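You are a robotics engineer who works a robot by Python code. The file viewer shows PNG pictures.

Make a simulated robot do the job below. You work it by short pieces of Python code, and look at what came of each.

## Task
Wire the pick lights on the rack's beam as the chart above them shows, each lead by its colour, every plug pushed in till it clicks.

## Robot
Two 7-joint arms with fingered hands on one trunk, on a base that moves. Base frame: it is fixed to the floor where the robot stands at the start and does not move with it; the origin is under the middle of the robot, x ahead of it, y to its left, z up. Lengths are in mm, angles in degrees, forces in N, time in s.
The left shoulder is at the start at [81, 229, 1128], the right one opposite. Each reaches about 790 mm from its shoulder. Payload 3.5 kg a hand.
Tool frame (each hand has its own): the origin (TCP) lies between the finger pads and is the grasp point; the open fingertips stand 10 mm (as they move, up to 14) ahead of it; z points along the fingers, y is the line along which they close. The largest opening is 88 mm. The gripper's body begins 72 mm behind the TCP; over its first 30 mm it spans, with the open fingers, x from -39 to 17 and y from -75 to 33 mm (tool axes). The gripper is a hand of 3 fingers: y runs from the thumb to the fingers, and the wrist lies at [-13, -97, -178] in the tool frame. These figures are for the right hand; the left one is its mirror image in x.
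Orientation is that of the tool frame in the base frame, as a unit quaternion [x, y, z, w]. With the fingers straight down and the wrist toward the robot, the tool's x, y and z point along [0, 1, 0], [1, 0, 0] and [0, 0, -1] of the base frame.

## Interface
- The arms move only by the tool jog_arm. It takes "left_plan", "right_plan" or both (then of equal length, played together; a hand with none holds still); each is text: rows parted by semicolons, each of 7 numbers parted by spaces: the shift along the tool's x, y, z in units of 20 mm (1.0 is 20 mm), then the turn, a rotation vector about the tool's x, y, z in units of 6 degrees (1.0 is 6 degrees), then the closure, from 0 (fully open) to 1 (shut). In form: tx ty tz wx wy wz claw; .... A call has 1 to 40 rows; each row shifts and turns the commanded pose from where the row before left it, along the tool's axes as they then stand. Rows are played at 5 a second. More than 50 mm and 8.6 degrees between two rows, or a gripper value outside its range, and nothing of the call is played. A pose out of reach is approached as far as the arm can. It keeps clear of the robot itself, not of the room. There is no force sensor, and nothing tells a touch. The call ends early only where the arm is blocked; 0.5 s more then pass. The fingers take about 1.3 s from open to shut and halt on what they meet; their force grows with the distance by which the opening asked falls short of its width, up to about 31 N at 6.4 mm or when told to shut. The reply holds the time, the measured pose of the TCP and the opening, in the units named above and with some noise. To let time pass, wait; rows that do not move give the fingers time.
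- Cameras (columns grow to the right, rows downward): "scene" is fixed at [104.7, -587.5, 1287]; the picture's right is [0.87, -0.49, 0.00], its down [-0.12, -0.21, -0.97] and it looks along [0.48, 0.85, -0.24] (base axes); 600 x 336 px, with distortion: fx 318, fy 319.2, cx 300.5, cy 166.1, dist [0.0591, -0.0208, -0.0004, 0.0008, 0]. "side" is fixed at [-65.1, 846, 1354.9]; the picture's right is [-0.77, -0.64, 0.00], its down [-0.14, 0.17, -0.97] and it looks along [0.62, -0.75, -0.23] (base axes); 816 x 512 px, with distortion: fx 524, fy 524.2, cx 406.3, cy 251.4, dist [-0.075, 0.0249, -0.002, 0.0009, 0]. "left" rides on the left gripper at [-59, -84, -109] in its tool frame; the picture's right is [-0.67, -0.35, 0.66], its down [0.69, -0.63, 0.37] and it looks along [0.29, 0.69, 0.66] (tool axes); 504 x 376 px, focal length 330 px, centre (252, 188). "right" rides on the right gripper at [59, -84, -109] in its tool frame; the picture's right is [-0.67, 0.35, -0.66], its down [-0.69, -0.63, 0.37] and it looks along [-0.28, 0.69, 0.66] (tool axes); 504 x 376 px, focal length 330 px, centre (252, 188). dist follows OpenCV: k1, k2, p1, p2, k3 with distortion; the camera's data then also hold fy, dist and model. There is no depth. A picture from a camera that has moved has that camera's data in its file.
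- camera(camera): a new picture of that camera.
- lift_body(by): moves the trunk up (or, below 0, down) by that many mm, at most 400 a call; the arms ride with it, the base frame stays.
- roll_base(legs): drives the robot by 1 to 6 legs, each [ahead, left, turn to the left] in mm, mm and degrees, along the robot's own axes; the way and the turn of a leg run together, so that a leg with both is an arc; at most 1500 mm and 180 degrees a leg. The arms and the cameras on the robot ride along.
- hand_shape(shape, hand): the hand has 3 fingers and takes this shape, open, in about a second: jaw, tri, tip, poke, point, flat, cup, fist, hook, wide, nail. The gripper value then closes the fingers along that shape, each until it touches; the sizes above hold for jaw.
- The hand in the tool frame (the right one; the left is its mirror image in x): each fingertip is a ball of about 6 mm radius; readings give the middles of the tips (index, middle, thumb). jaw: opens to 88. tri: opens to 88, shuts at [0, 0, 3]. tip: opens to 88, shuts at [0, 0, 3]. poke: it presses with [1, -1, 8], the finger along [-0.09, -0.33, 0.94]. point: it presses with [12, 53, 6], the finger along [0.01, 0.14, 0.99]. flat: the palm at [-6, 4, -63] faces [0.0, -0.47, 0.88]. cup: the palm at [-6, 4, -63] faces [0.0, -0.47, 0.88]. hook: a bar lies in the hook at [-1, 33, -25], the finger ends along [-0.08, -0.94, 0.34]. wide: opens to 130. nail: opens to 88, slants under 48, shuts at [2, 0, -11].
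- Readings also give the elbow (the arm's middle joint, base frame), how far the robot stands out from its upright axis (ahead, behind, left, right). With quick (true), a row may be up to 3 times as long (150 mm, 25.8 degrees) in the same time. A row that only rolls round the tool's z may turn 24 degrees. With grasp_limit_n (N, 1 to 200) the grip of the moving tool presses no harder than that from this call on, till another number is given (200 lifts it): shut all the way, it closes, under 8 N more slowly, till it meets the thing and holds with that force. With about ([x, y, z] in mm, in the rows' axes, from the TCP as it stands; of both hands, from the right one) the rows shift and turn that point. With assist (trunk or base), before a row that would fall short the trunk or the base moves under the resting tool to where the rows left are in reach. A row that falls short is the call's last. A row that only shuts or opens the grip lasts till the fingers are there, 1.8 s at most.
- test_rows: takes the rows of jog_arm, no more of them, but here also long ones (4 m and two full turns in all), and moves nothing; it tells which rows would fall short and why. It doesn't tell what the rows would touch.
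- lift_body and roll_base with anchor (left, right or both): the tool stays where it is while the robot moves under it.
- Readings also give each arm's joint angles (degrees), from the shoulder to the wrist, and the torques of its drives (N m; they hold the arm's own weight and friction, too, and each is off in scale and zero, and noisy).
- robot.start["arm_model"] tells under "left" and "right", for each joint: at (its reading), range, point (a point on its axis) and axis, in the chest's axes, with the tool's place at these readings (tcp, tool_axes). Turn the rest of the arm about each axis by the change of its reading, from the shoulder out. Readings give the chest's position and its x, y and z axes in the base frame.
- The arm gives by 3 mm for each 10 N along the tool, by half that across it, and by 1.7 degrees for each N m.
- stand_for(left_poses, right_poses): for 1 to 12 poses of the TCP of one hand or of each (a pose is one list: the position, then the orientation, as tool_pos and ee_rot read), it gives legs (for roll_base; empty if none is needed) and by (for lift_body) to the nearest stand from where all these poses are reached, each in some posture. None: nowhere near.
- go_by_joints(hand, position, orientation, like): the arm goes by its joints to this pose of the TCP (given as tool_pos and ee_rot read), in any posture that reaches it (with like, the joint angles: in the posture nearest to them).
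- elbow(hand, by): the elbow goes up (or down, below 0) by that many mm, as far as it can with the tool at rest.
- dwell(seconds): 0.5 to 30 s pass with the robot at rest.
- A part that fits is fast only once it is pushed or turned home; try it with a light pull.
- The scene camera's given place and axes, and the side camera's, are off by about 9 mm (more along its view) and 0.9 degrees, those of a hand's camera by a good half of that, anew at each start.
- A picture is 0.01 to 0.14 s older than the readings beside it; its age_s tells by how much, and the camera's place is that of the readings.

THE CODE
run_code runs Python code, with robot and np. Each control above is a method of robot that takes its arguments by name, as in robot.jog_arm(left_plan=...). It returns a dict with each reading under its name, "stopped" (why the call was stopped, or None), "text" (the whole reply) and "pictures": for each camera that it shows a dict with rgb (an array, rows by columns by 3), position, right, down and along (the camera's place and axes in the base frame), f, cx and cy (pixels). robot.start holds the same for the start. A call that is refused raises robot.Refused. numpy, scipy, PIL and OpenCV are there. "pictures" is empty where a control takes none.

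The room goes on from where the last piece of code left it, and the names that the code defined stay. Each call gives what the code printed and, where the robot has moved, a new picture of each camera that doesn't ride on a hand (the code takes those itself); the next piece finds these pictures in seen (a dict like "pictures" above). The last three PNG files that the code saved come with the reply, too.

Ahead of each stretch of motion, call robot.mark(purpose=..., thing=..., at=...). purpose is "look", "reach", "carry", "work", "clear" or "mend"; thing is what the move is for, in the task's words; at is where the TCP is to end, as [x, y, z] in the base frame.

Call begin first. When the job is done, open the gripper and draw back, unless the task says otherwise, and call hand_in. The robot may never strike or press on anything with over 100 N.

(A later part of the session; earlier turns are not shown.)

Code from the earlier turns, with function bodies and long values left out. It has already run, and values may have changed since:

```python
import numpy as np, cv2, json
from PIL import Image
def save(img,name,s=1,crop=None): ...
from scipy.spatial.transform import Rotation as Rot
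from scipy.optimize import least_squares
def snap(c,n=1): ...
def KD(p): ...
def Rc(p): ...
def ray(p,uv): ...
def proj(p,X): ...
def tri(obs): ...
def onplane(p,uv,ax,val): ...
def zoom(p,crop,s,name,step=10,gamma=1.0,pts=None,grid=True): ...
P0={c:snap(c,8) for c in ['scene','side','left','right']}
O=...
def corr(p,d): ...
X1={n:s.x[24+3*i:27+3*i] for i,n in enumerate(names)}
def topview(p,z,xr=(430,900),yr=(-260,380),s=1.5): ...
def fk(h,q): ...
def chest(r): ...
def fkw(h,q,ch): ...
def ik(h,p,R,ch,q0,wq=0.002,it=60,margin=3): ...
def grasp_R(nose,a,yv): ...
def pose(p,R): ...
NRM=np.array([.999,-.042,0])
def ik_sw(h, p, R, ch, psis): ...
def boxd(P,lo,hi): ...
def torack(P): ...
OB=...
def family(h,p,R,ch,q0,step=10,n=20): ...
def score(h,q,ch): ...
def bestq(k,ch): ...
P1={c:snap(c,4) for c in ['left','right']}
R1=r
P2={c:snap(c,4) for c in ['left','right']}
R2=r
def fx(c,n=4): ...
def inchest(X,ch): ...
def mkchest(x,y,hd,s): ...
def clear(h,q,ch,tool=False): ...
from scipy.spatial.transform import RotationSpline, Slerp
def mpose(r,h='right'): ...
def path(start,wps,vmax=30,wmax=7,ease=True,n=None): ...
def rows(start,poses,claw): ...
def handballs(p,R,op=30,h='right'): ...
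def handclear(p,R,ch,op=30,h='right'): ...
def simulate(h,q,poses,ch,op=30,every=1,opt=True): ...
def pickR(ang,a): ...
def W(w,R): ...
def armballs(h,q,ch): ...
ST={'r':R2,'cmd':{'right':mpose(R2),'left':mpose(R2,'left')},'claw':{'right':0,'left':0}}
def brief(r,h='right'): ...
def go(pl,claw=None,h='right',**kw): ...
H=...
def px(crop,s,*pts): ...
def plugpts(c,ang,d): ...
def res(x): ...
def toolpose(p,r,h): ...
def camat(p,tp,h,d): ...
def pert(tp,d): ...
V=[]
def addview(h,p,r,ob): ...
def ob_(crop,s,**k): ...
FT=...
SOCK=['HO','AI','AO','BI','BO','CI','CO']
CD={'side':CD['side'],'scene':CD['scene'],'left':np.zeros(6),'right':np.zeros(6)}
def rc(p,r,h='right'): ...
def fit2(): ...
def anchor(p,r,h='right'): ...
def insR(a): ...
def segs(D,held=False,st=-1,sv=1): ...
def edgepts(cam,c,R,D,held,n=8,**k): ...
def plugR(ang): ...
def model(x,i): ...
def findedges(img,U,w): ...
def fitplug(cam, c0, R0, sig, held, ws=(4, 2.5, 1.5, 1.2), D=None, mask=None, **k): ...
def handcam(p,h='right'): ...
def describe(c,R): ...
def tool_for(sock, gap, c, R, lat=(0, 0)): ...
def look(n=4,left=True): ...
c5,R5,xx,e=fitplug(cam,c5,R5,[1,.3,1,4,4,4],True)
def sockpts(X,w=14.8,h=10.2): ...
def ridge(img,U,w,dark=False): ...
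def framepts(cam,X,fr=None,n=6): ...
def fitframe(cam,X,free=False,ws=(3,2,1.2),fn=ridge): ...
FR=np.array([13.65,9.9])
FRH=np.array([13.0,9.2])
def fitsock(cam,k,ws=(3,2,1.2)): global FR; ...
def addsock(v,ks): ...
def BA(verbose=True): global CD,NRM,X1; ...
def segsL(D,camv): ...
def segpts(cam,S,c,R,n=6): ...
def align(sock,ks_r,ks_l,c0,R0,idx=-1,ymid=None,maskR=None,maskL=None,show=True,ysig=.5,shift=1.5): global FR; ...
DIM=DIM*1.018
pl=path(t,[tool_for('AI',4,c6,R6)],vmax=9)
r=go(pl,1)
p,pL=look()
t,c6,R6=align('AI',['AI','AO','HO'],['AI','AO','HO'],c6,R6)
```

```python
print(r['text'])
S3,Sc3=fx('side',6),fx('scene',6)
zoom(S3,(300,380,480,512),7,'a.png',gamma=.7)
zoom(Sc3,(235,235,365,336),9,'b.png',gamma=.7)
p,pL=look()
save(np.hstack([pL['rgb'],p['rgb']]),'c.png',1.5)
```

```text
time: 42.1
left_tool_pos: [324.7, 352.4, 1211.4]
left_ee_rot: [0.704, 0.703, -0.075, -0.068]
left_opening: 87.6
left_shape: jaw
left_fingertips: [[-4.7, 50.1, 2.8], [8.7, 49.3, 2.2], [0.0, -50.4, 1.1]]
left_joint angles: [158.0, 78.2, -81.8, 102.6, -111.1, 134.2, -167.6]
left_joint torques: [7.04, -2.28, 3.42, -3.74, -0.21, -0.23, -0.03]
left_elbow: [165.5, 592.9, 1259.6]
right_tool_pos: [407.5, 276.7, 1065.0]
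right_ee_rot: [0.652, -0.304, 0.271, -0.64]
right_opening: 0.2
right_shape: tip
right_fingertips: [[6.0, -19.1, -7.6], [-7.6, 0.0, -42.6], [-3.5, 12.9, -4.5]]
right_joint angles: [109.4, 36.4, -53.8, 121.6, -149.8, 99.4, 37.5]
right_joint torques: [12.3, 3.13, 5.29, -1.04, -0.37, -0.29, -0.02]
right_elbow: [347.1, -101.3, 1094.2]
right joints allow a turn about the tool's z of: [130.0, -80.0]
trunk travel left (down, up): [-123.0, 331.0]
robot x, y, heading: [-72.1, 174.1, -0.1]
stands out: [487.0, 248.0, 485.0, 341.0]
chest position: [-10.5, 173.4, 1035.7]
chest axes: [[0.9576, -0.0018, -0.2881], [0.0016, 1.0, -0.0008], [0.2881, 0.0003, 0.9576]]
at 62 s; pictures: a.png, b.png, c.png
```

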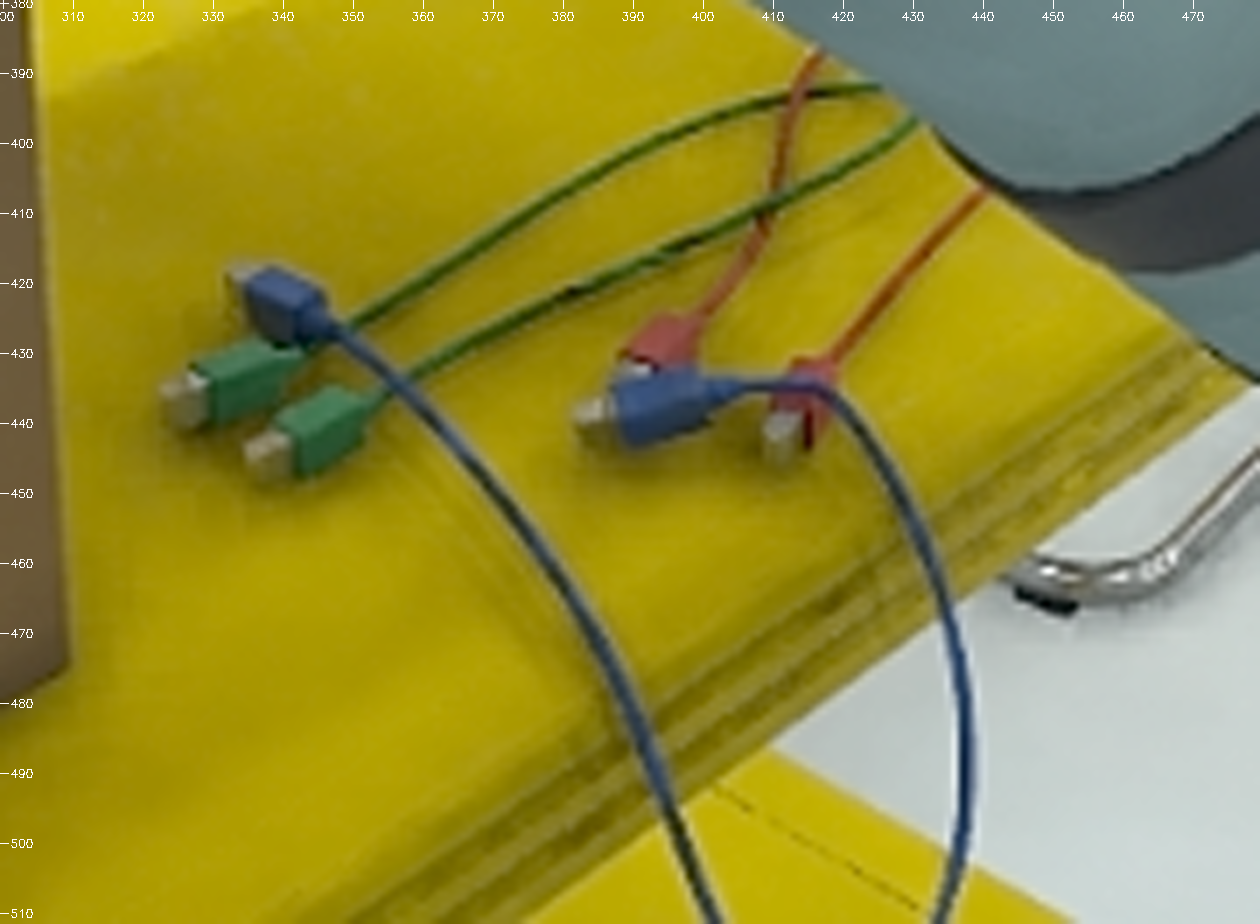

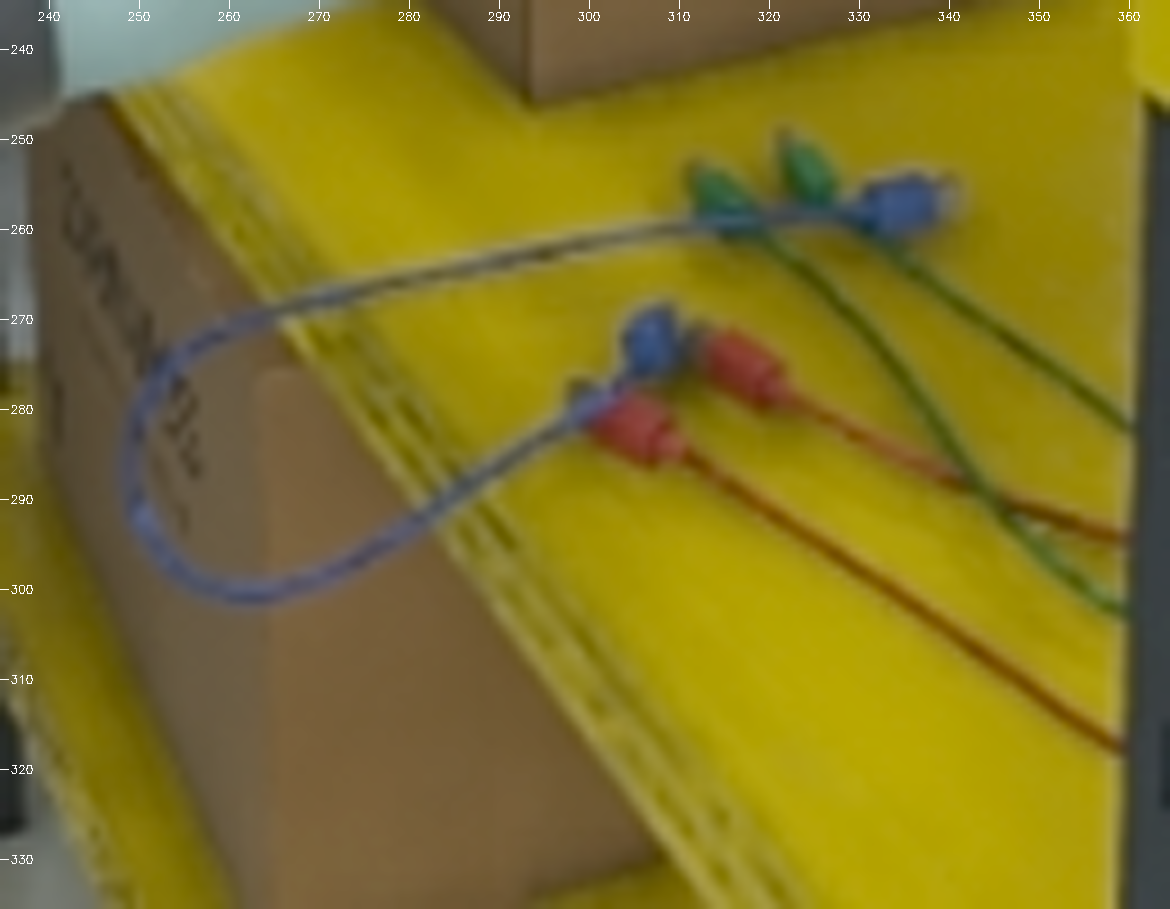

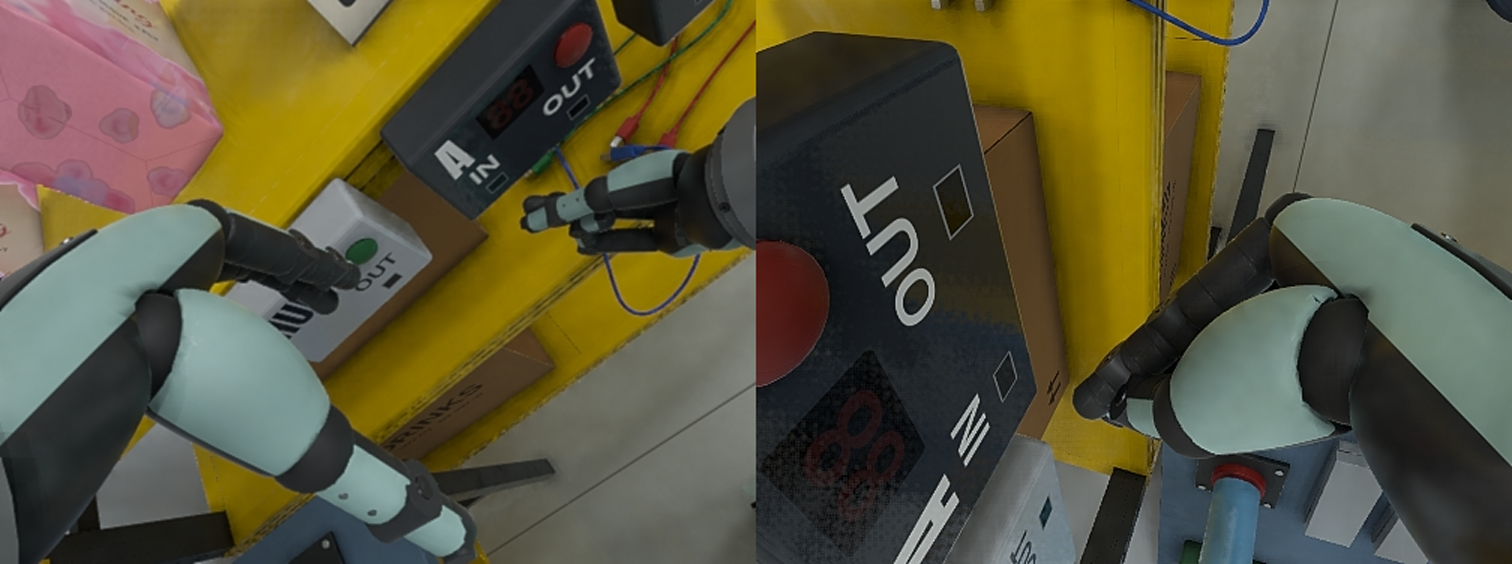

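```python
ZS=754.0;ZP=761.6
S3,Sc3=corr(S3 if False else dict(P0['side'],rgb=S3['rgb']),CD['side']),corr(dict(P0['scene'],rgb=Sc3['rgb']),CD['scene'])
cL=rc(pL,r,'left')
a=topview(S3,ZP,(440,720),(60,280),3.2);b=topview(Sc3,ZP,(440,720),(60,280),3.2)
Image.fromarray(np.hstack([a,b])).save('a.png')
print('b1',tri([(S3,px((300,380),7,(660,407))[0]),(Sc3,px((235,235),9,(650,345))[0])]))
print('b2',tri([(S3,px((300,380),7,(283,305))[0]),(Sc3,px((235,235),9,(903,207))[0])]))
print('r2',tri([(S3,px((300,380),7,(662,350))[0]),(Sc3,px((235,235),9,(742,365))[0])]))
zoom(cL,(380,60,470,130),12,'b.png',gamma=.7)
zoom(S3,(440,100,540,180),10,'c.png',gamma=.6,pts=proj(S3,cL['position']))
```

```text
b1 (array([544.48, 149.29, 763.84]), [0.9, 0.9])
b2 (array([667.3 , 179.59, 764.29]), [0.7, 0.7])
r2 (array([564.52, 125.26, 763.23]), [0.5, 0.5])
at 62 s; pictures: a.png, b.png, c.png
```

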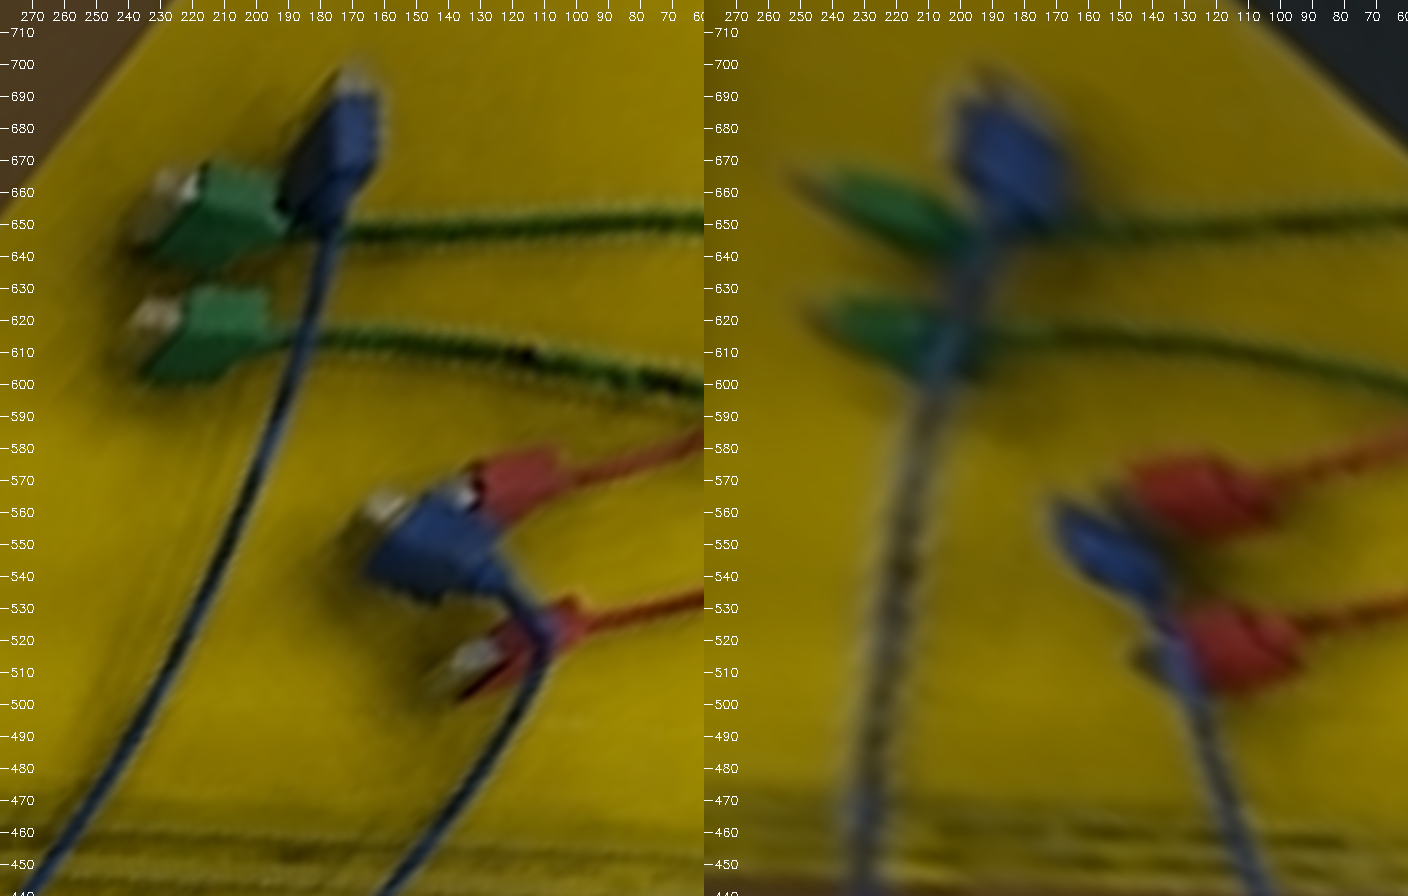

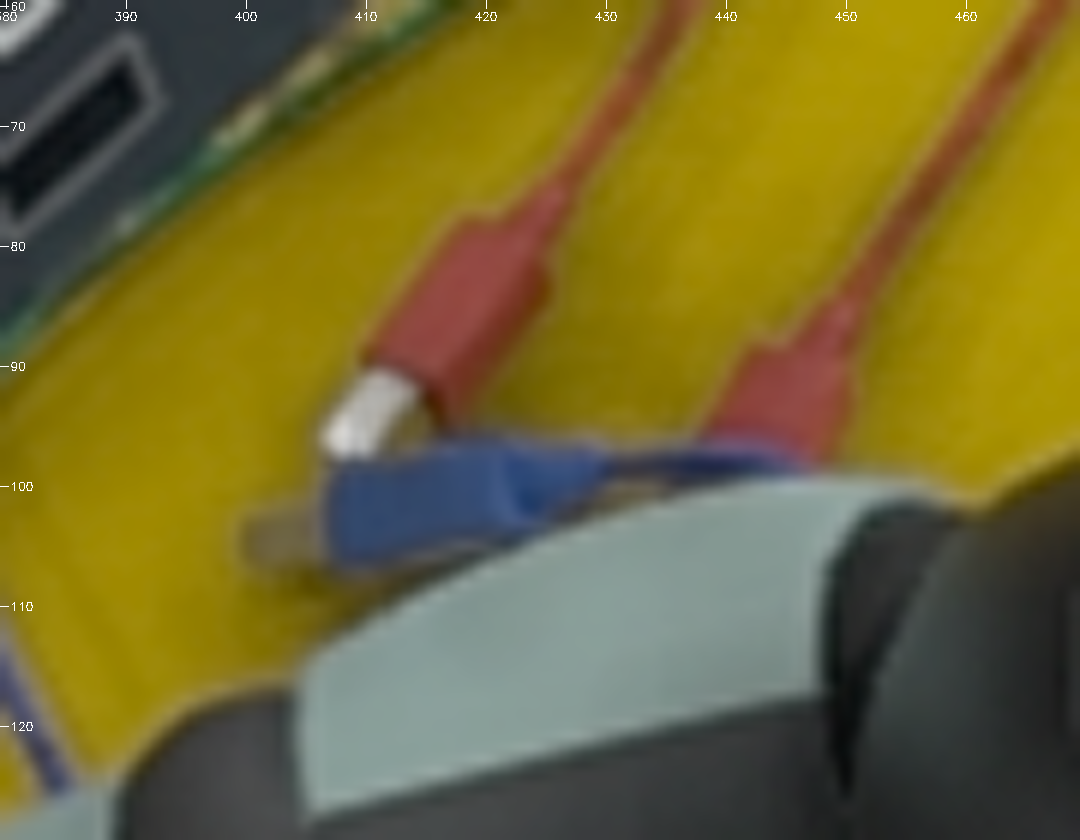

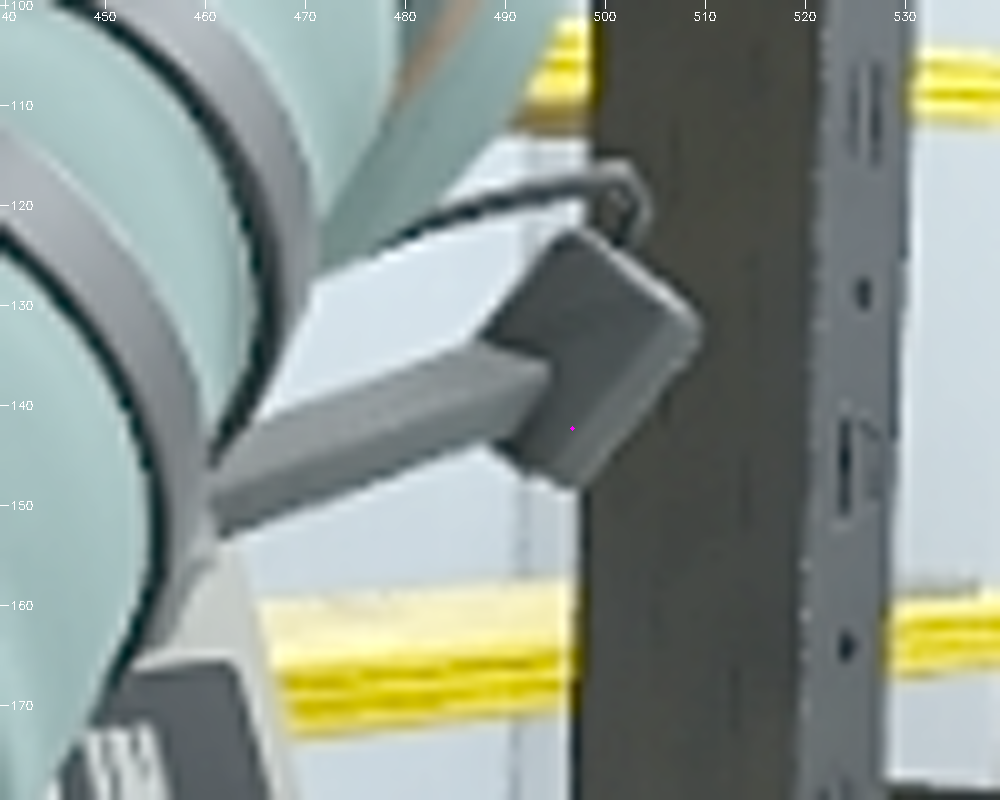

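```python
OB['lower']=([462,-215,700],[900,1200,754]);OB['peas']=([580,318,750],[900,800,1020])
chN=chest(ST['r'])
def listfam(p,R,ch,seedlist,tag='',h='right',best=False):
    seen_=[]
    for q0 in seedlist:
        F=family(h,p,R,ch,q0,step=16,n=10)
        if not F or any(np.abs(np.array(F)-q).max(1).min()<20 for q in seen_):continue
        seen_.append(F[0]);b=max(F,key=lambda q:score(h,q,ch));c=clear(h,b,ch);m=min(c,key=c.get)
        ez=[fkw(h,q,ch)[2][3][2] for q in F if score(h,q,ch)>5]
        print(tag,len(F),b.round(),'sc',round(score(h,b,ch)),m,round(c[m]),'elb',fkw(h,b,ch)[2][3].round(),'ok elbow z',(round(min(ez)),round(max(ez))) if ez else None)
SE=[[90,40,-60,90,-140,70,-90],[90,40,-60,90,-140,70,60],[90,40,-60,90,-120,70,150],[80,40,-60,90,20,-70,80],[100,40,-60,110,70,-80,-80],[80,40,-60,90,150,70,0],[80,40,-60,90,-60,-70,0]]
def pickR2(ang,a):
    R=pickR(ang+180,-a);return R
for nm,p_,R_ in [('b2 t1',[667,180,766],pickR(-5,35)),('b2 t2',[667,180,766],pickR2(-5,35)),('b1 t1',[544,149,766],pickR(58,35)),('g1',[614,216,765],pickR(88,35)),('r1',[517,117,765],pickR(110,35))]+[(k,X1[k]-NRM*20,insR(35)) for k in ['HO','AI','BI','CI']]+[('AI t2',X1['AI']-NRM*20,grasp_R(-NRM,-35,[0,0,1]))]:
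    listfam(np.array(p_,float),R_,chN,SE,nm);print('   hand',{k:round(v) for k,v in handclear(np.array(p_,float),R_,chN).items() if v<40})
```

```text
hand {'lower': -3, 'peas': 25}
b2 t2 3 [ 117.   19. -139.   52. -139.  -17. -124.] sc -10 units -10 elb [ 349.  -17. 1070.] ok elbow z None
b2 t2 13 [  81.   21.  -46.   52. -127.   51.  105.] sc 74 units 78 elb [330. -70. 924.] ok elbow z (886, 1024)
b2 t2 17 [ 81.  20. -45.  52.  79. -52. -49.] sc 79 units 79 elb [329. -69. 922.] ok elbow z (877, 1017)
b2 t2 2 [ 83. -18.  52.  52. 153.  78.  53.] sc 10 units 87 elb [280.  81. 904.] ok elbow z (892, 904)
   hand {'lower': 0}
b1 t1 2 [ 130.   25. -139.  101. -160.   51.   -2.] sc 8 units 23 elb [ 332.  -25. 1151.] ok elbow z (1134, 1151)
b1 t1 11 [ 54.  22. -37. 101.  34. -97. 128.] sc 85 units 99 elb [ 247. -119.  813.] ok elbow z (765, 990)
b1 t1 3 [ 127.   29. -134.  102.   48.  -55. -161.] sc 19 units 19 elb [ 338.  -49. 1139.] ok elbow z (1115, 1156)
b1 t1 6 [  43.   -2.  -15.  101.  139.   95. -138.] sc 42 trunk 80 elb [184. -19. 765.] ok elbow z (765, 842)
   hand {'lower': -3}
g1 12 [  89.   33.  -77.   71. -140.   40. -101.] sc 48 units 59 elb [ 339. -112.  968.] ok elbow z (870, 1040)
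g1 16 [ 74.  25. -49.  70.  56. -56.  86.] sc 96 units 98 elb [ 314. -100.  896.] ok elbow z (826, 1037)
g1 3 [ 121.   22. -137.   70.    8.  -10. -169.] sc -15 units -15 elb [ 346.  -24. 1097.] ok elbow z None
g1 1 [ 123.   19. -143.   70.  159.   10.   36.] sc -17 units -17 elb [ 342.   -7. 1104.] ok elbow z None
   hand {'lower': -4}
r1 13 [  67.   52.  -56.   95. -118.   45. -149.] sc 41 post 41 elb [ 272. -234.  925.] ok elbow z (844, 1084)
r1 20 [ 47.  20. -10.  94.  77. -88.  47.] sc 81 post 81 elb [ 222. -129.  793.] ok elbow z (776, 1085)
r1 9 [ 110.   54. -119.   95. -149.   -0.  -61.] sc 10 units 10 elb [ 320. -189. 1087.] ok elbow z (1087, 1098)
   hand {'lower': -4}
HO 11 [ 138.   32.  -88.  103. -122.   51.   56.] sc 63 units 88 elb [ 302.  -40. 1216.] ok elbow z (1025, 1304)
HO 13 [139.  32. -89. 103.  85. -50. -97.] sc 62 units 88 elb [ 301.  -40. 1218.] ok elbow z (910, 1297)
HO 2 [ 83. -15. -19. 101. 151. 131. -33.] sc 15 units 88 elb [274.  99. 915.] ok elbow z (915, 927)
   hand {'units': 8}
AI 11 [ 121.   48.  -71.  120. -130.   66.   43.] sc 48 units 50 elb [ 321. -141. 1154.] ok elbow z (995, 1293)
AI 15 [  82.    8.  -22.  118.   90. -134. -103.] sc 52 units 73 elb [324. -10. 922.] ok elbow z (888, 1310)
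AI 4 [ 79.  -3. -16. 118. 151. 148. -43.] sc 27 units 85 elb [299.  34. 898.] ok elbow z (886, 907)
   hand {'units': 8}
BI 14 [  74.   39.  -11.  133. -152.  121.  -12.] sc 21 units 76 elb [ 308. -182.  937.] ok elbow z (920, 1232)
BI 16 [  72.   25.   -4.  133.  119. -144.  -99.] sc 22 units 77 elb [ 313. -122.  901.] ok elbow z (891, 1253)
   hand {'units': 8}
CI 17 [-45. 110.  81. 126. -71.  47. -21.] sc 35 units 92 elb [  76. -344. 1135.] ok elbow z (887, 1135)
CI 17 [ 35. 133.  -9. 130. -23.  30. -51.] sc 28 units 92 elb [  46. -293. 1226.] ok elbow z (1132, 1256)
CI 2 [ 38. 126.  -8. 130. 158. -33. 159.] sc 12 units 92 elb [  53. -313. 1201.] ok elbow z (1179, 1201)
   hand {'units': 8}
AI t2 4 [  41.   -7.  -23.  119. -142.   20.  147.] sc 32 trunk 61 elb [166.   6. 762.] ok elbow z (762, 766)
AI t2 18 [ 46.   3. -28. 119.  13. -14.  16.] sc 50 units 90 elb [198. -37. 771.] ok elbow z (765, 1100)
AI t2 12 [ 46.   3. -29. 119.  10. -14.  19.] sc 50 units 90 elb [200. -39. 772.] ok elbow z (762, 818)
AI t2 17 [  53.   15.  -37.  119.  133.   20. -112.] sc 49 units 90 elb [240. -87. 800.] ok elbow z (784, 1237)
   hand {'units': 5}
at 62 s; pictures: none, as the robot has not moved
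```

```python
SN=[[80,40,-60,90,20,-70,80],[100,40,-60,110,70,-80,-80],[80,40,-60,90,-30,-70,0],[80,20,-60,60,-10,-90,120]]
for y,s_ in [(174,1.25),(245,1),(245,.75),(290,.42)]:
    ch=mkchest(-72,y,0,s_);print('stand',y,s_)
    listfam(np.array([667,180,766.]),pickR(-5,35),ch,SN,'b2')
    listfam(np.array([600,185,830.]),pickR(-5,35),ch,SN,'b2 pre')
    listfam(np.array([430,200,850.]),pickR(20,35),ch,SN,'mouth')
```

```text
stand 174 1.25
b2 1 [ 108.  -20.   26.   36.  -27. -124.  169.] sc -4 peas -4 elb [327. 133. 849.] ok elbow z None
b2 12 [ 111.    1.  -44.   36.   65. -145. -157.] sc -4 peas -4 elb [371.  75. 873.] ok elbow z None
b2 pre 7 [ 132.   18.  -86.   64.  135. -157. -120.] sc 14 units 22 elb [387.  26. 983.] ok elbow z (983, 1001)
mouth 5 [ 155.   28.  -96.  114.  136. -127. -123.] sc 29 head 29 elb [ 338.   -5. 1106.] ok elbow z (1062, 1129)
stand 245 1
b2 4 [  90.   -9.    1.   51.   -1. -130.  169.] sc -4 peas -4 elb [327. 144. 824.] ok elbow z None
b2 11 [  98.   12.  -47.   52.   67. -146. -156.] sc -4 peas -4 elb [372.  75. 870.] ok elbow z None
b2 pre 1 [  85.  -18.    4.   75.   -4. -149.  165.] sc 9 units 32 elb [293. 175. 802.] ok elbow z (802, 802)
b2 pre 7 [ 122.   29.  -86.   77.  125. -150. -124.] sc 8 units 8 elb [ 386.   28. 1001.] ok elbow z (1001, 1001)
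mouth 7 [ 152.   37. -107.  126.  122. -113. -127.] sc 36 units 52 elb [ 323.   17. 1150.] ok elbow z (1073, 1197)
stand 245 0.75
b2 4 [  89.  -10.    2.   40.   -7. -119.  169.] sc -4 peas -4 elb [316. 143. 873.] ok elbow z None
b2 9 [  98.    9.  -58.   40.   64. -127. -164.] sc -4 peas -4 elb [354.  90. 919.] ok elbow z None
b2 pre 2 [  79.  -16.    1.   70.   -2. -143.  168.] sc 9 units 32 elb [281. 161. 831.] ok elbow z (831, 833)
b2 pre 8 [ 109.   24.  -77.   72.  115. -155. -125.] sc 18 units 23 elb [373.  32. 984.] ok elbow z (984, 1009)
mouth 8 [ 145.   33. -110.  124.  115. -110. -126.] sc 40 units 56 elb [ 323.   29. 1166.] ok elbow z (1059, 1231)
stand 290 0.42
b2 8 [  83.   -4.   -7.   31.   -1. -107.  169.] sc -4 peas -4 elb [307. 157. 920.] ok elbow z None
b2 2 [ 103.   11. -103.   33.   93.  -99. -169.] sc -3 peas -3 elb [339. 130. 996.] ok elbow z None
b2 pre 3 [  69.  -14.    2.   70.  -10. -129.  159.] sc 18 units 32 elb [257. 179. 857.] ok elbow z (856, 860)
b2 pre 9 [  90.   24.  -64.   71.   92. -152. -137.] sc 24 units 32 elb [343.  48. 966.] ok elbow z (937, 996)
mouth 4 [  39.  -12.  -25.  124.   10. -152.  146.] sc 22 trunk 46 elb [150. 145. 763.] ok elbow z (763, 767)
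mouth 9 [ 140.   32. -123.  126.   99.  -96. -127.] sc 37 units 85 elb [ 307.   69. 1209.] ok elbow z (1056, 1259)
at 62 s; pictures: none, as the robot has not moved
```

```python
def boxedges(c,R,u0,u1,t,v):
    C=np.array([[u,a*t,b*v] for u in (u0,u1) for a in (1,-1) for b in (1,-1)]);E=[(i,j) for i in range(8) for j in range(i+1,8) if bin(i^j).count('1')==1]
    return np.vstack([np.linspace(C[i],C[j],14) for i,j in E])@R.T+c
def plugwire(c,R): return np.vstack([boxedges(c,R,-DIM[0]/2,DIM[0]/2,DIM[1]/2,DIM[2]/2),boxedges(c,R,DIM[0]/2,DIM[0]/2+DIM[6],DIM[3]/2,DIM[4]/2)])
cam=handcam(H[5][0]);out=[]
for a,u in [(35,4),(45,4)]:
    a=np.radians(a);n=np.array([-np.cos(a),0,np.sin(a)]);R_=np.array([n,[0,1,0],[-np.sin(a),0,-np.cos(a)]]).T
    out.append(zoom(cam,(170,200,310,340),5,None,gamma=.7,pts=proj(cam,plugwire(np.array([0,-.5,3])+n*u-R_[:,2]*1.5,R_))))
Image.fromarray(np.hstack(out)).save('a.png')
SP=[[90,40,-60,90,-140,70,-90],[90,40,-60,90,-140,70,60],[90,40,-60,90,-120,70,150],[120,30,-120,90,-155,50,-20]]
for x,y,s_ in [(-72,174,.42),(-72,174,1),(-150,174,1),(-150,260,1),(-150,260,.42),(-72,260,.42),(-220,240,1.3)]:
    ch=mkchest(x,y,0,s_);print('stand',x,y,s_)
    listfam(np.array([544,149,766.]),pickR(58,35),ch,SP,'  b1')
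```

```text
stand -72 174 0.42
  b1 2 [ 130.   25. -139.  101. -160.   51.   -2.] sc 8 units 23 elb [ 333.  -26. 1150.] ok elbow z (1133, 1150)
stand -72 174 1
  b1 5 [ 151.   34. -137.  115. -151.   54.  -10.] sc 19 units 21 elb [ 334.  -51. 1136.] ok elbow z (1034, 1136)
stand -150 174 1
  b1 7 [ 136.   41. -123.   98. -145.   54.  -36.] sc 39 units 57 elb [ 287.  -96. 1074.] ok elbow z (963, 1112)
stand -150 260 1
  b1 8 [ 136.   55. -127.  104. -150.   48.  -37.] sc 27 units 63 elb [ 266.  -80. 1077.] ok elbow z (943, 1116)
stand -150 260 0.42
  b1 6 [ 116.   43. -126.   89. -158.   42.  -27.] sc 12 units 60 elb [ 260.  -49. 1100.] ok elbow z (1030, 1131)
stand -72 260 0.42
stand -220 240 1.3
  b1 8 [ 137.   53. -117.   90. -134.   48.  -58.] sc 60 units 89 elb [ 224.  -88. 1021.] ok elbow z (889, 1063)
at 62 s; pictures: a.png
```

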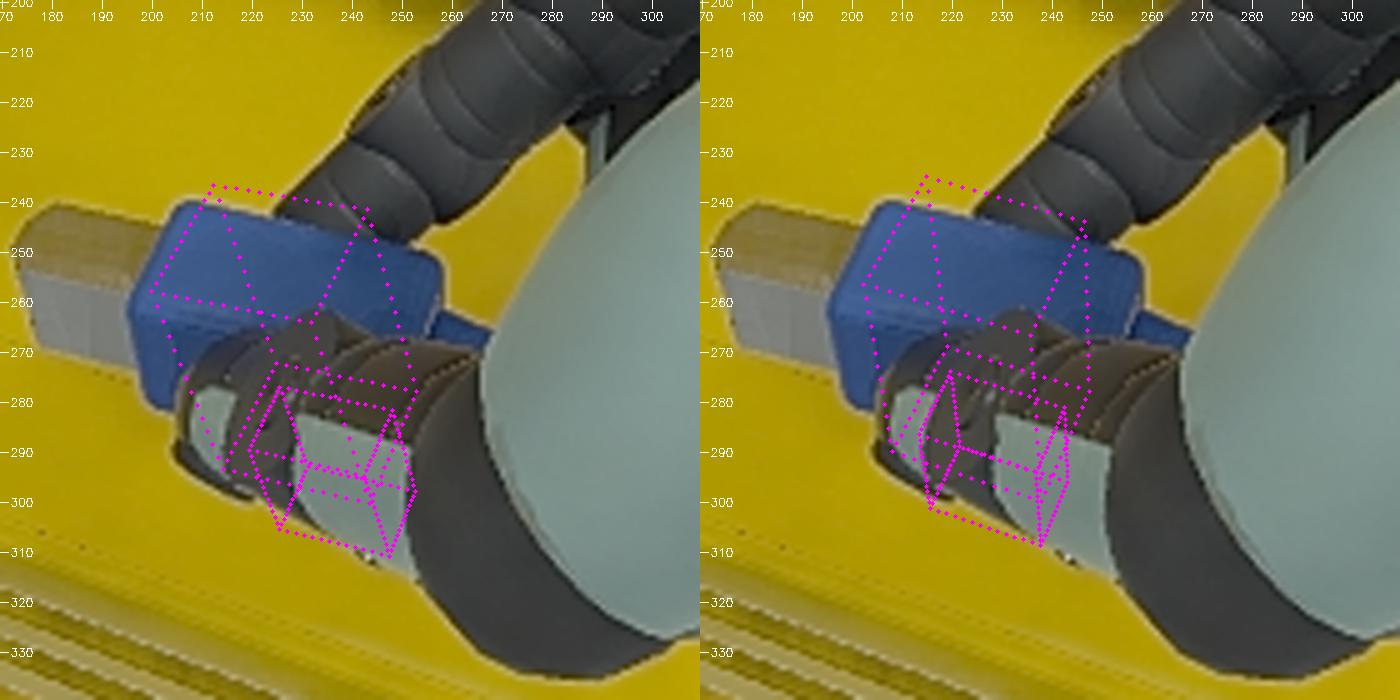

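```python
robot.mark(purpose='mend',thing='blue lead plug that slipped',at=[667,180,766])
r=robot.hand_shape(shape='jaw',hand='right');ST['r']=r;ST['claw']['right']=0;print(r['right_fingertips'])
cur=ST['cmd']['right'];Rb=pickR2(-5,35);print(Rb)
mid=Slerp([0,1],Rot.from_matrix([cur[1],Rb]))
pl=path(cur,[(np.array([385,262,1040.]),mid(.1).as_matrix()),(np.array([392,215,940.]),mid(.65).as_matrix()),(np.array([440,190,875.]),Rb)],vmax=24)
q=simulate('right',r['right_joint angles'],pl,chest(r),every=2)
cl=np.minimum(.69,np.arange(1,len(pl)+1)*.14)
tr=robot.test_rows(right_plan=rows(cur,pl,cl))['text'];print(tr)
ch=mkchest(-72,174,0,.87);st=(pl[-1][0]-[0,0,58],Rb)
q=simulate('right',q,path(st,[(np.array([620,184,812.]),Rb),(np.array([667,180,766.]),Rb)]),ch,every=2)
```

```text
[[3.6, 41.3, 5.0], [-9.4, 45.4, 2.8], [0.3, -47.6, 2.0]]
[[-0.82  0.09  0.57]
 [ 0.07  1.   -0.05]
 [-0.57 -0.   -0.82]]
1 [ 398.  272. 1057.] q [ 111.   38.  -57.  123. -148.   96.   45.] e 0 elb [ 344. -106. 1102.] units 26 | units 31
3 [ 385.  258. 1032.] q [ 113.   41.  -63.  128. -147.   92.   66.] e 0 elb [ 340. -115. 1115.] units 30 | units 41
5 [ 385.  247. 1011.] q [ 112.   41.  -65.  130. -149.   91.   82.] e 0 elb [ 340. -120. 1109.] units 29 | units 41
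7 [386. 238. 992.] q [ 111.   42.  -67.  131. -150.   89.   96.] e 0 elb [ 340. -125. 1103.] units 29 | units 50
9 [388. 230. 974.] q [ 110.   43.  -68.  131. -150.   87.  110.] e 0 elb [ 340. -131. 1097.] units 30 | units 64
11 [390. 222. 955.] q [ 112.   45.  -74.  132. -149.   80.  128.] e 0 elb [ 335. -139. 1108.] units 35 | units 76
13 [393. 213. 936.] q [ 110.   47.  -75.  131. -150.   78.  142.] e 0 elb [ 334. -148. 1100.] units 38 | units 81
15 [402. 205. 916.] q [ 108.   48.  -77.  130. -150.   73.  154.] e 0 elb [ 332. -160. 1090.] units 43 | units 74
17 [419. 198. 896.] q [  97.   48.  -70.  127. -152.   75.  158.] e 0 elb [ 331. -173. 1042.] units 50 | units 64
19 [437. 191. 879.] q [  88.   47.  -62.  123. -153.   75.  160.] e 0 elb [ 324. -182.  997.] units 52 | units 50
20 [440. 190. 875.] q [  87.   47.  -62.  122. -153.   75.  161.] e 0 elb [ 323. -183.  992.] units 48 | units 48
every row is in reach
right fingertips at the last pose, as now bent (base frame): [[443.0, 235.0, 870.0], [455.0, 238.0, 878.0], [437.0, 139.0, 874.0]]
1 [456. 190. 817.] q [  92.   48.  -60.  125. -154.   79.  161.] e 0 elb [ 353. -182.  924.] post 43 | lower 53
3 [513. 189. 816.] q [  93.   47.  -59.  113. -147.   71.  153.] e 0 elb [ 354. -177.  923.] units 33 | lower 50
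5 [570. 187. 815.] q [  88.   40.  -50.   99. -144.   73.  137.] e 0 elb [ 356. -155.  892.] units 32 | lower 49
7 [626. 184. 811.] q [  88.   34.  -45.   84. -141.   71.  123.] e 0 elb [ 362. -126.  883.] post 44 | lower 44
9 [661. 181. 774.] q [  87.   30.  -44.   72. -137.   64.  116.] e 0 elb [ 362. -107.  871.] post 54 | lower 8
10 [667. 180. 766.] q [  87.   29.  -44.   69. -136.   63.  115.] e 0 elb [ 361. -103.  869.] post 57 | lower 0
at 65 s; pictures: scene, side
```

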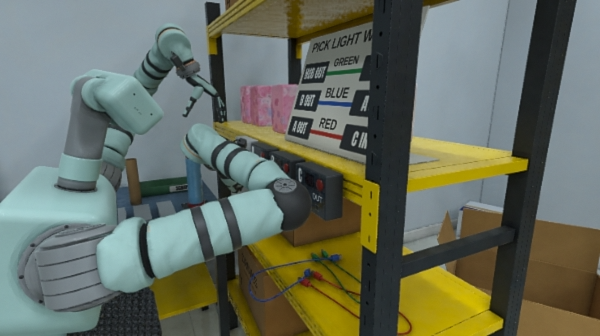

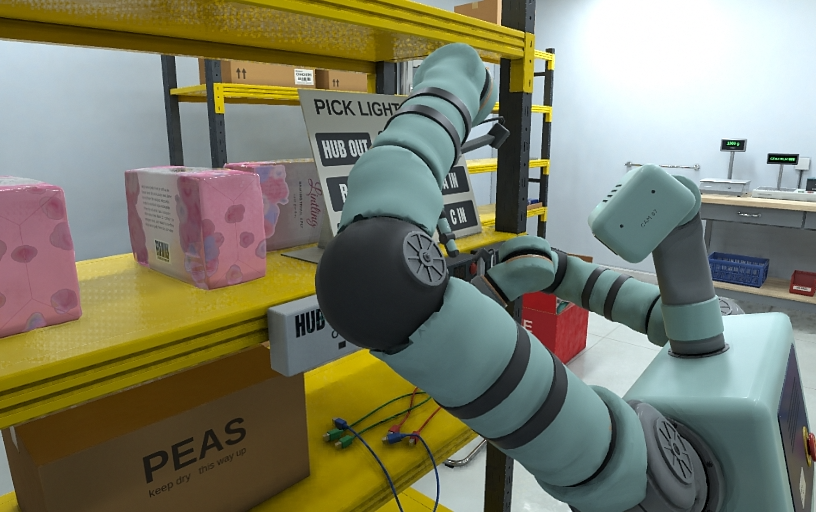

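```python
Rm_=pickR2(15,35);mid=Slerp([0,1],Rot.from_matrix([cur[1],Rm_]))
pl=path(cur,[(np.array([385,262,1040.]),mid(.1).as_matrix()),(np.array([392,220,940.]),mid(.65).as_matrix()),(np.array([450,200,872.]),Rm_)],vmax=24)
cl=np.minimum(.69,np.arange(1,len(pl)+1)*.14)
tr=robot.test_rows(right_plan=rows(cur,pl,cl))['text'];print(tr)
if tr.startswith('every row'):
    r=go(pl,cl)
    r=robot.lift_body(by=-55);ST['r']=r;brief(r);print(r['left_tool_pos'],r['right_fingertips'])
    p,pL=look(2);anchor(p,r);save(np.hstack([pL['rgb'],p['rgb']]),'a.png',1.5)
```

```text
every row is in reach
right fingertips at the last pose, as now bent (base frame): [[437.0, 244.0, 867.0], [447.0, 250.0, 875.0], [465.0, 151.0, 871.0]]
t 71.5 stopped None pos [451.1, 199.8, 871.4] open 25.7 elb [291.9, -145.9, 874.4] 
  q [66.0, 30.5, -33.4, 114.2, -147.2, 89.4, 109.9] tau [12.27, 1.87, 4.26, 2.18, 0.12, -0.23, 0.04] chest [-9.1, 172.0, 1035.9] [-123.0, 331.0] {"right joints allow a turn about the tool's z of": [20.0, -250.0]}
  meas-cmd [ 1.1 -0.2 -0.6] [ 0.08 -0.43 -0.18]
t 72.7 stopped None pos [451.3, 200.3, 819.4] open 25.7 elb [325.0, -149.5, 813.7] 
  q [72.5, 33.1, -33.1, 120.5, -148.8, 93.3, 114.7] tau [11.4, 1.98, 4.2, 1.66, 0.04, -0.36, -0.03] chest [18.7, 172.8, 970.6] [-68.0, 386.0] {}
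  meas-cmd [  1.3   0.3 -52.6] [ 0.1  -0.32 -0.28]
[322.3, 351.0, 1158.3] [[5.1, 20.2, 3.9], [-8.8, 20.2, 3.8], [-0.6, -20.3, 2.8]]
at 73 s; pictures: scene, side, a.png
```

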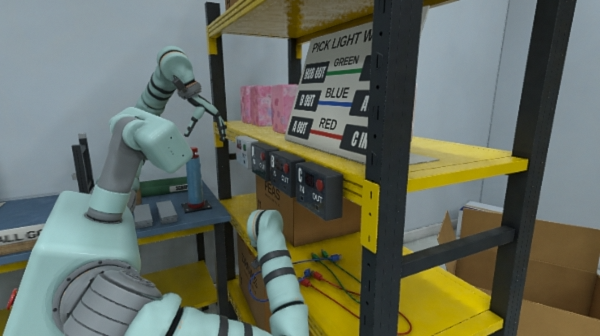

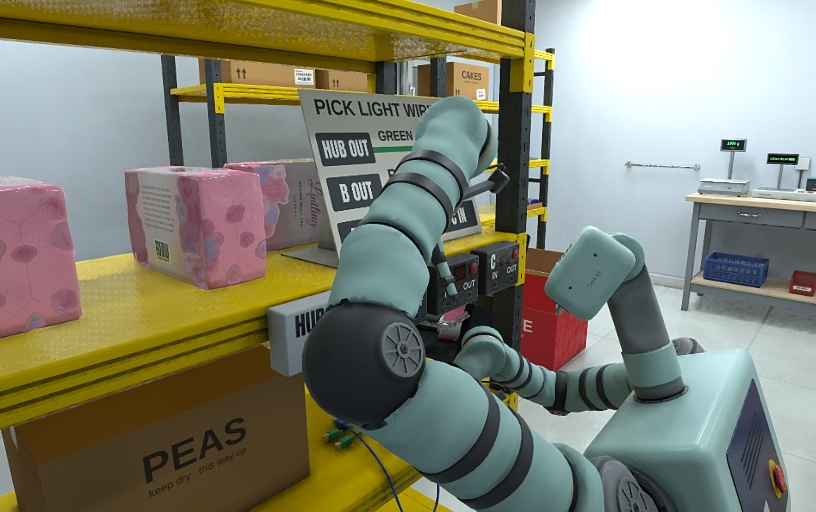

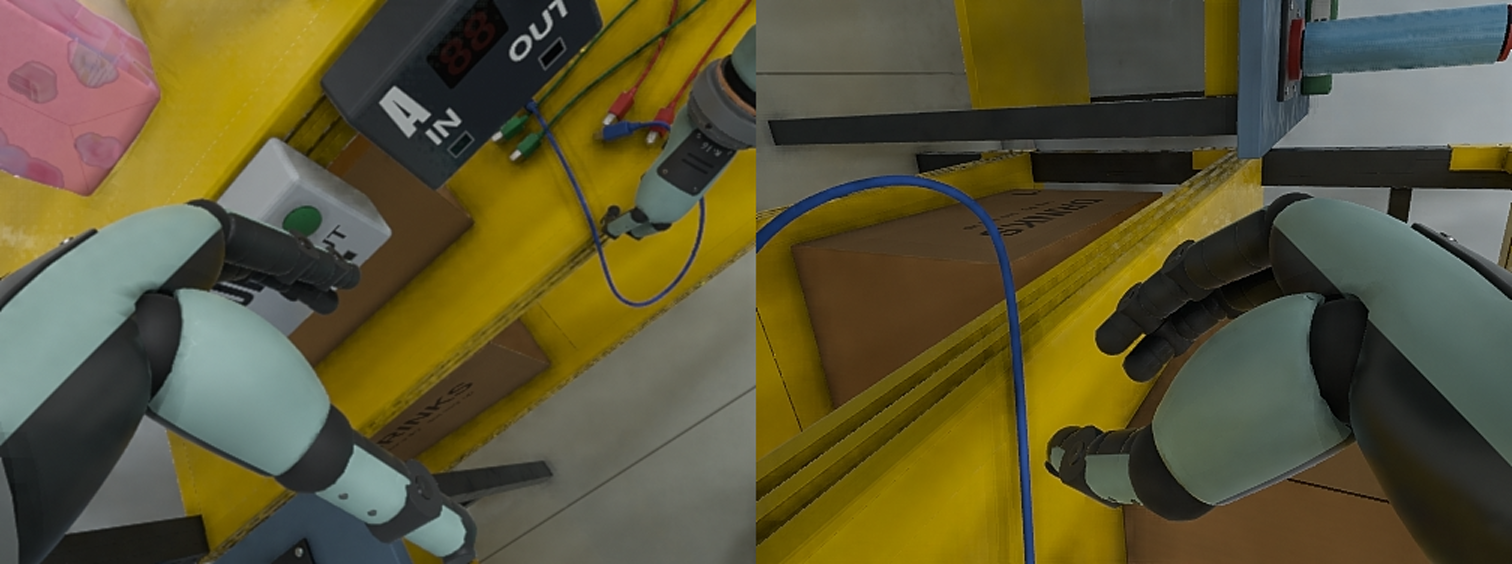

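```python
cur=ST['cmd']['right'];Rb=pickR2(-4,35)
pl=path(cur,[(np.array([600,184,815.]),Rb),(np.array([668,180,809.]),Rb)],vmax=26)
q=simulate('right',r['right_joint angles'],pl,chest(r),every=3,opt=False)
tr=robot.test_rows(right_plan=rows(cur,pl,.69))['text'];print(tr)
if tr.startswith('every row'):
    r=go(pl);p,pL=look(2,False)
    zoom(p,(0,0,504,376),2.5,'a.png',step=50,gamma=.8);zoom(p,(100,180,260,330),8,'b.png',gamma=.7)
```

```text
1 [465. 199. 819.] q [  73.   33.  -33.  118. -149.   92.  114.] e 0 elb [ 326. -146.  814.] units 37 | lower 54
4 [540. 190. 817.] q [  76.   31.  -32.  104. -152.   89.  114.] e 0 elb [ 337. -131.  825.] units 30 | lower 51
7 [614. 183. 814.] q [  81.   27.  -31.   87. -153.   84.  113.] e 0 elb [ 350. -105.  841.] units 41 | lower 48
10 [668. 180. 809.] q [  86.   23.  -29.   70. -148.   77.  104.] e 0 elb [361. -79. 860.] units 70 | lower 43
every row is in reach
right fingertips at the last pose, as now bent (base frame): [[667.0, 199.0, 801.0], [679.0, 198.0, 809.0], [668.0, 159.0, 804.0]]
t 75.2 stopped None pos [668.2, 180.1, 806.5] open 25.7 elb [362.9, -92.5, 870.9] 
  q [87.5, 26.9, -34.2, 71.0, -142.5, 73.9, 107.9] tau [15.31, 3.74, 4.7, 2.74, 0.15, -0.37, -0.03] chest [20.1, 172.1, 970.3] [-68.0, 386.0] {"right joints allow a turn about the tool's z of": [30.0, -50.0]}
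  meas-cmd [ 0.2  0.1 -2.5] [0.27 0.19 0.12]
at 75 s; pictures: scene, side, a.png, b.png
```

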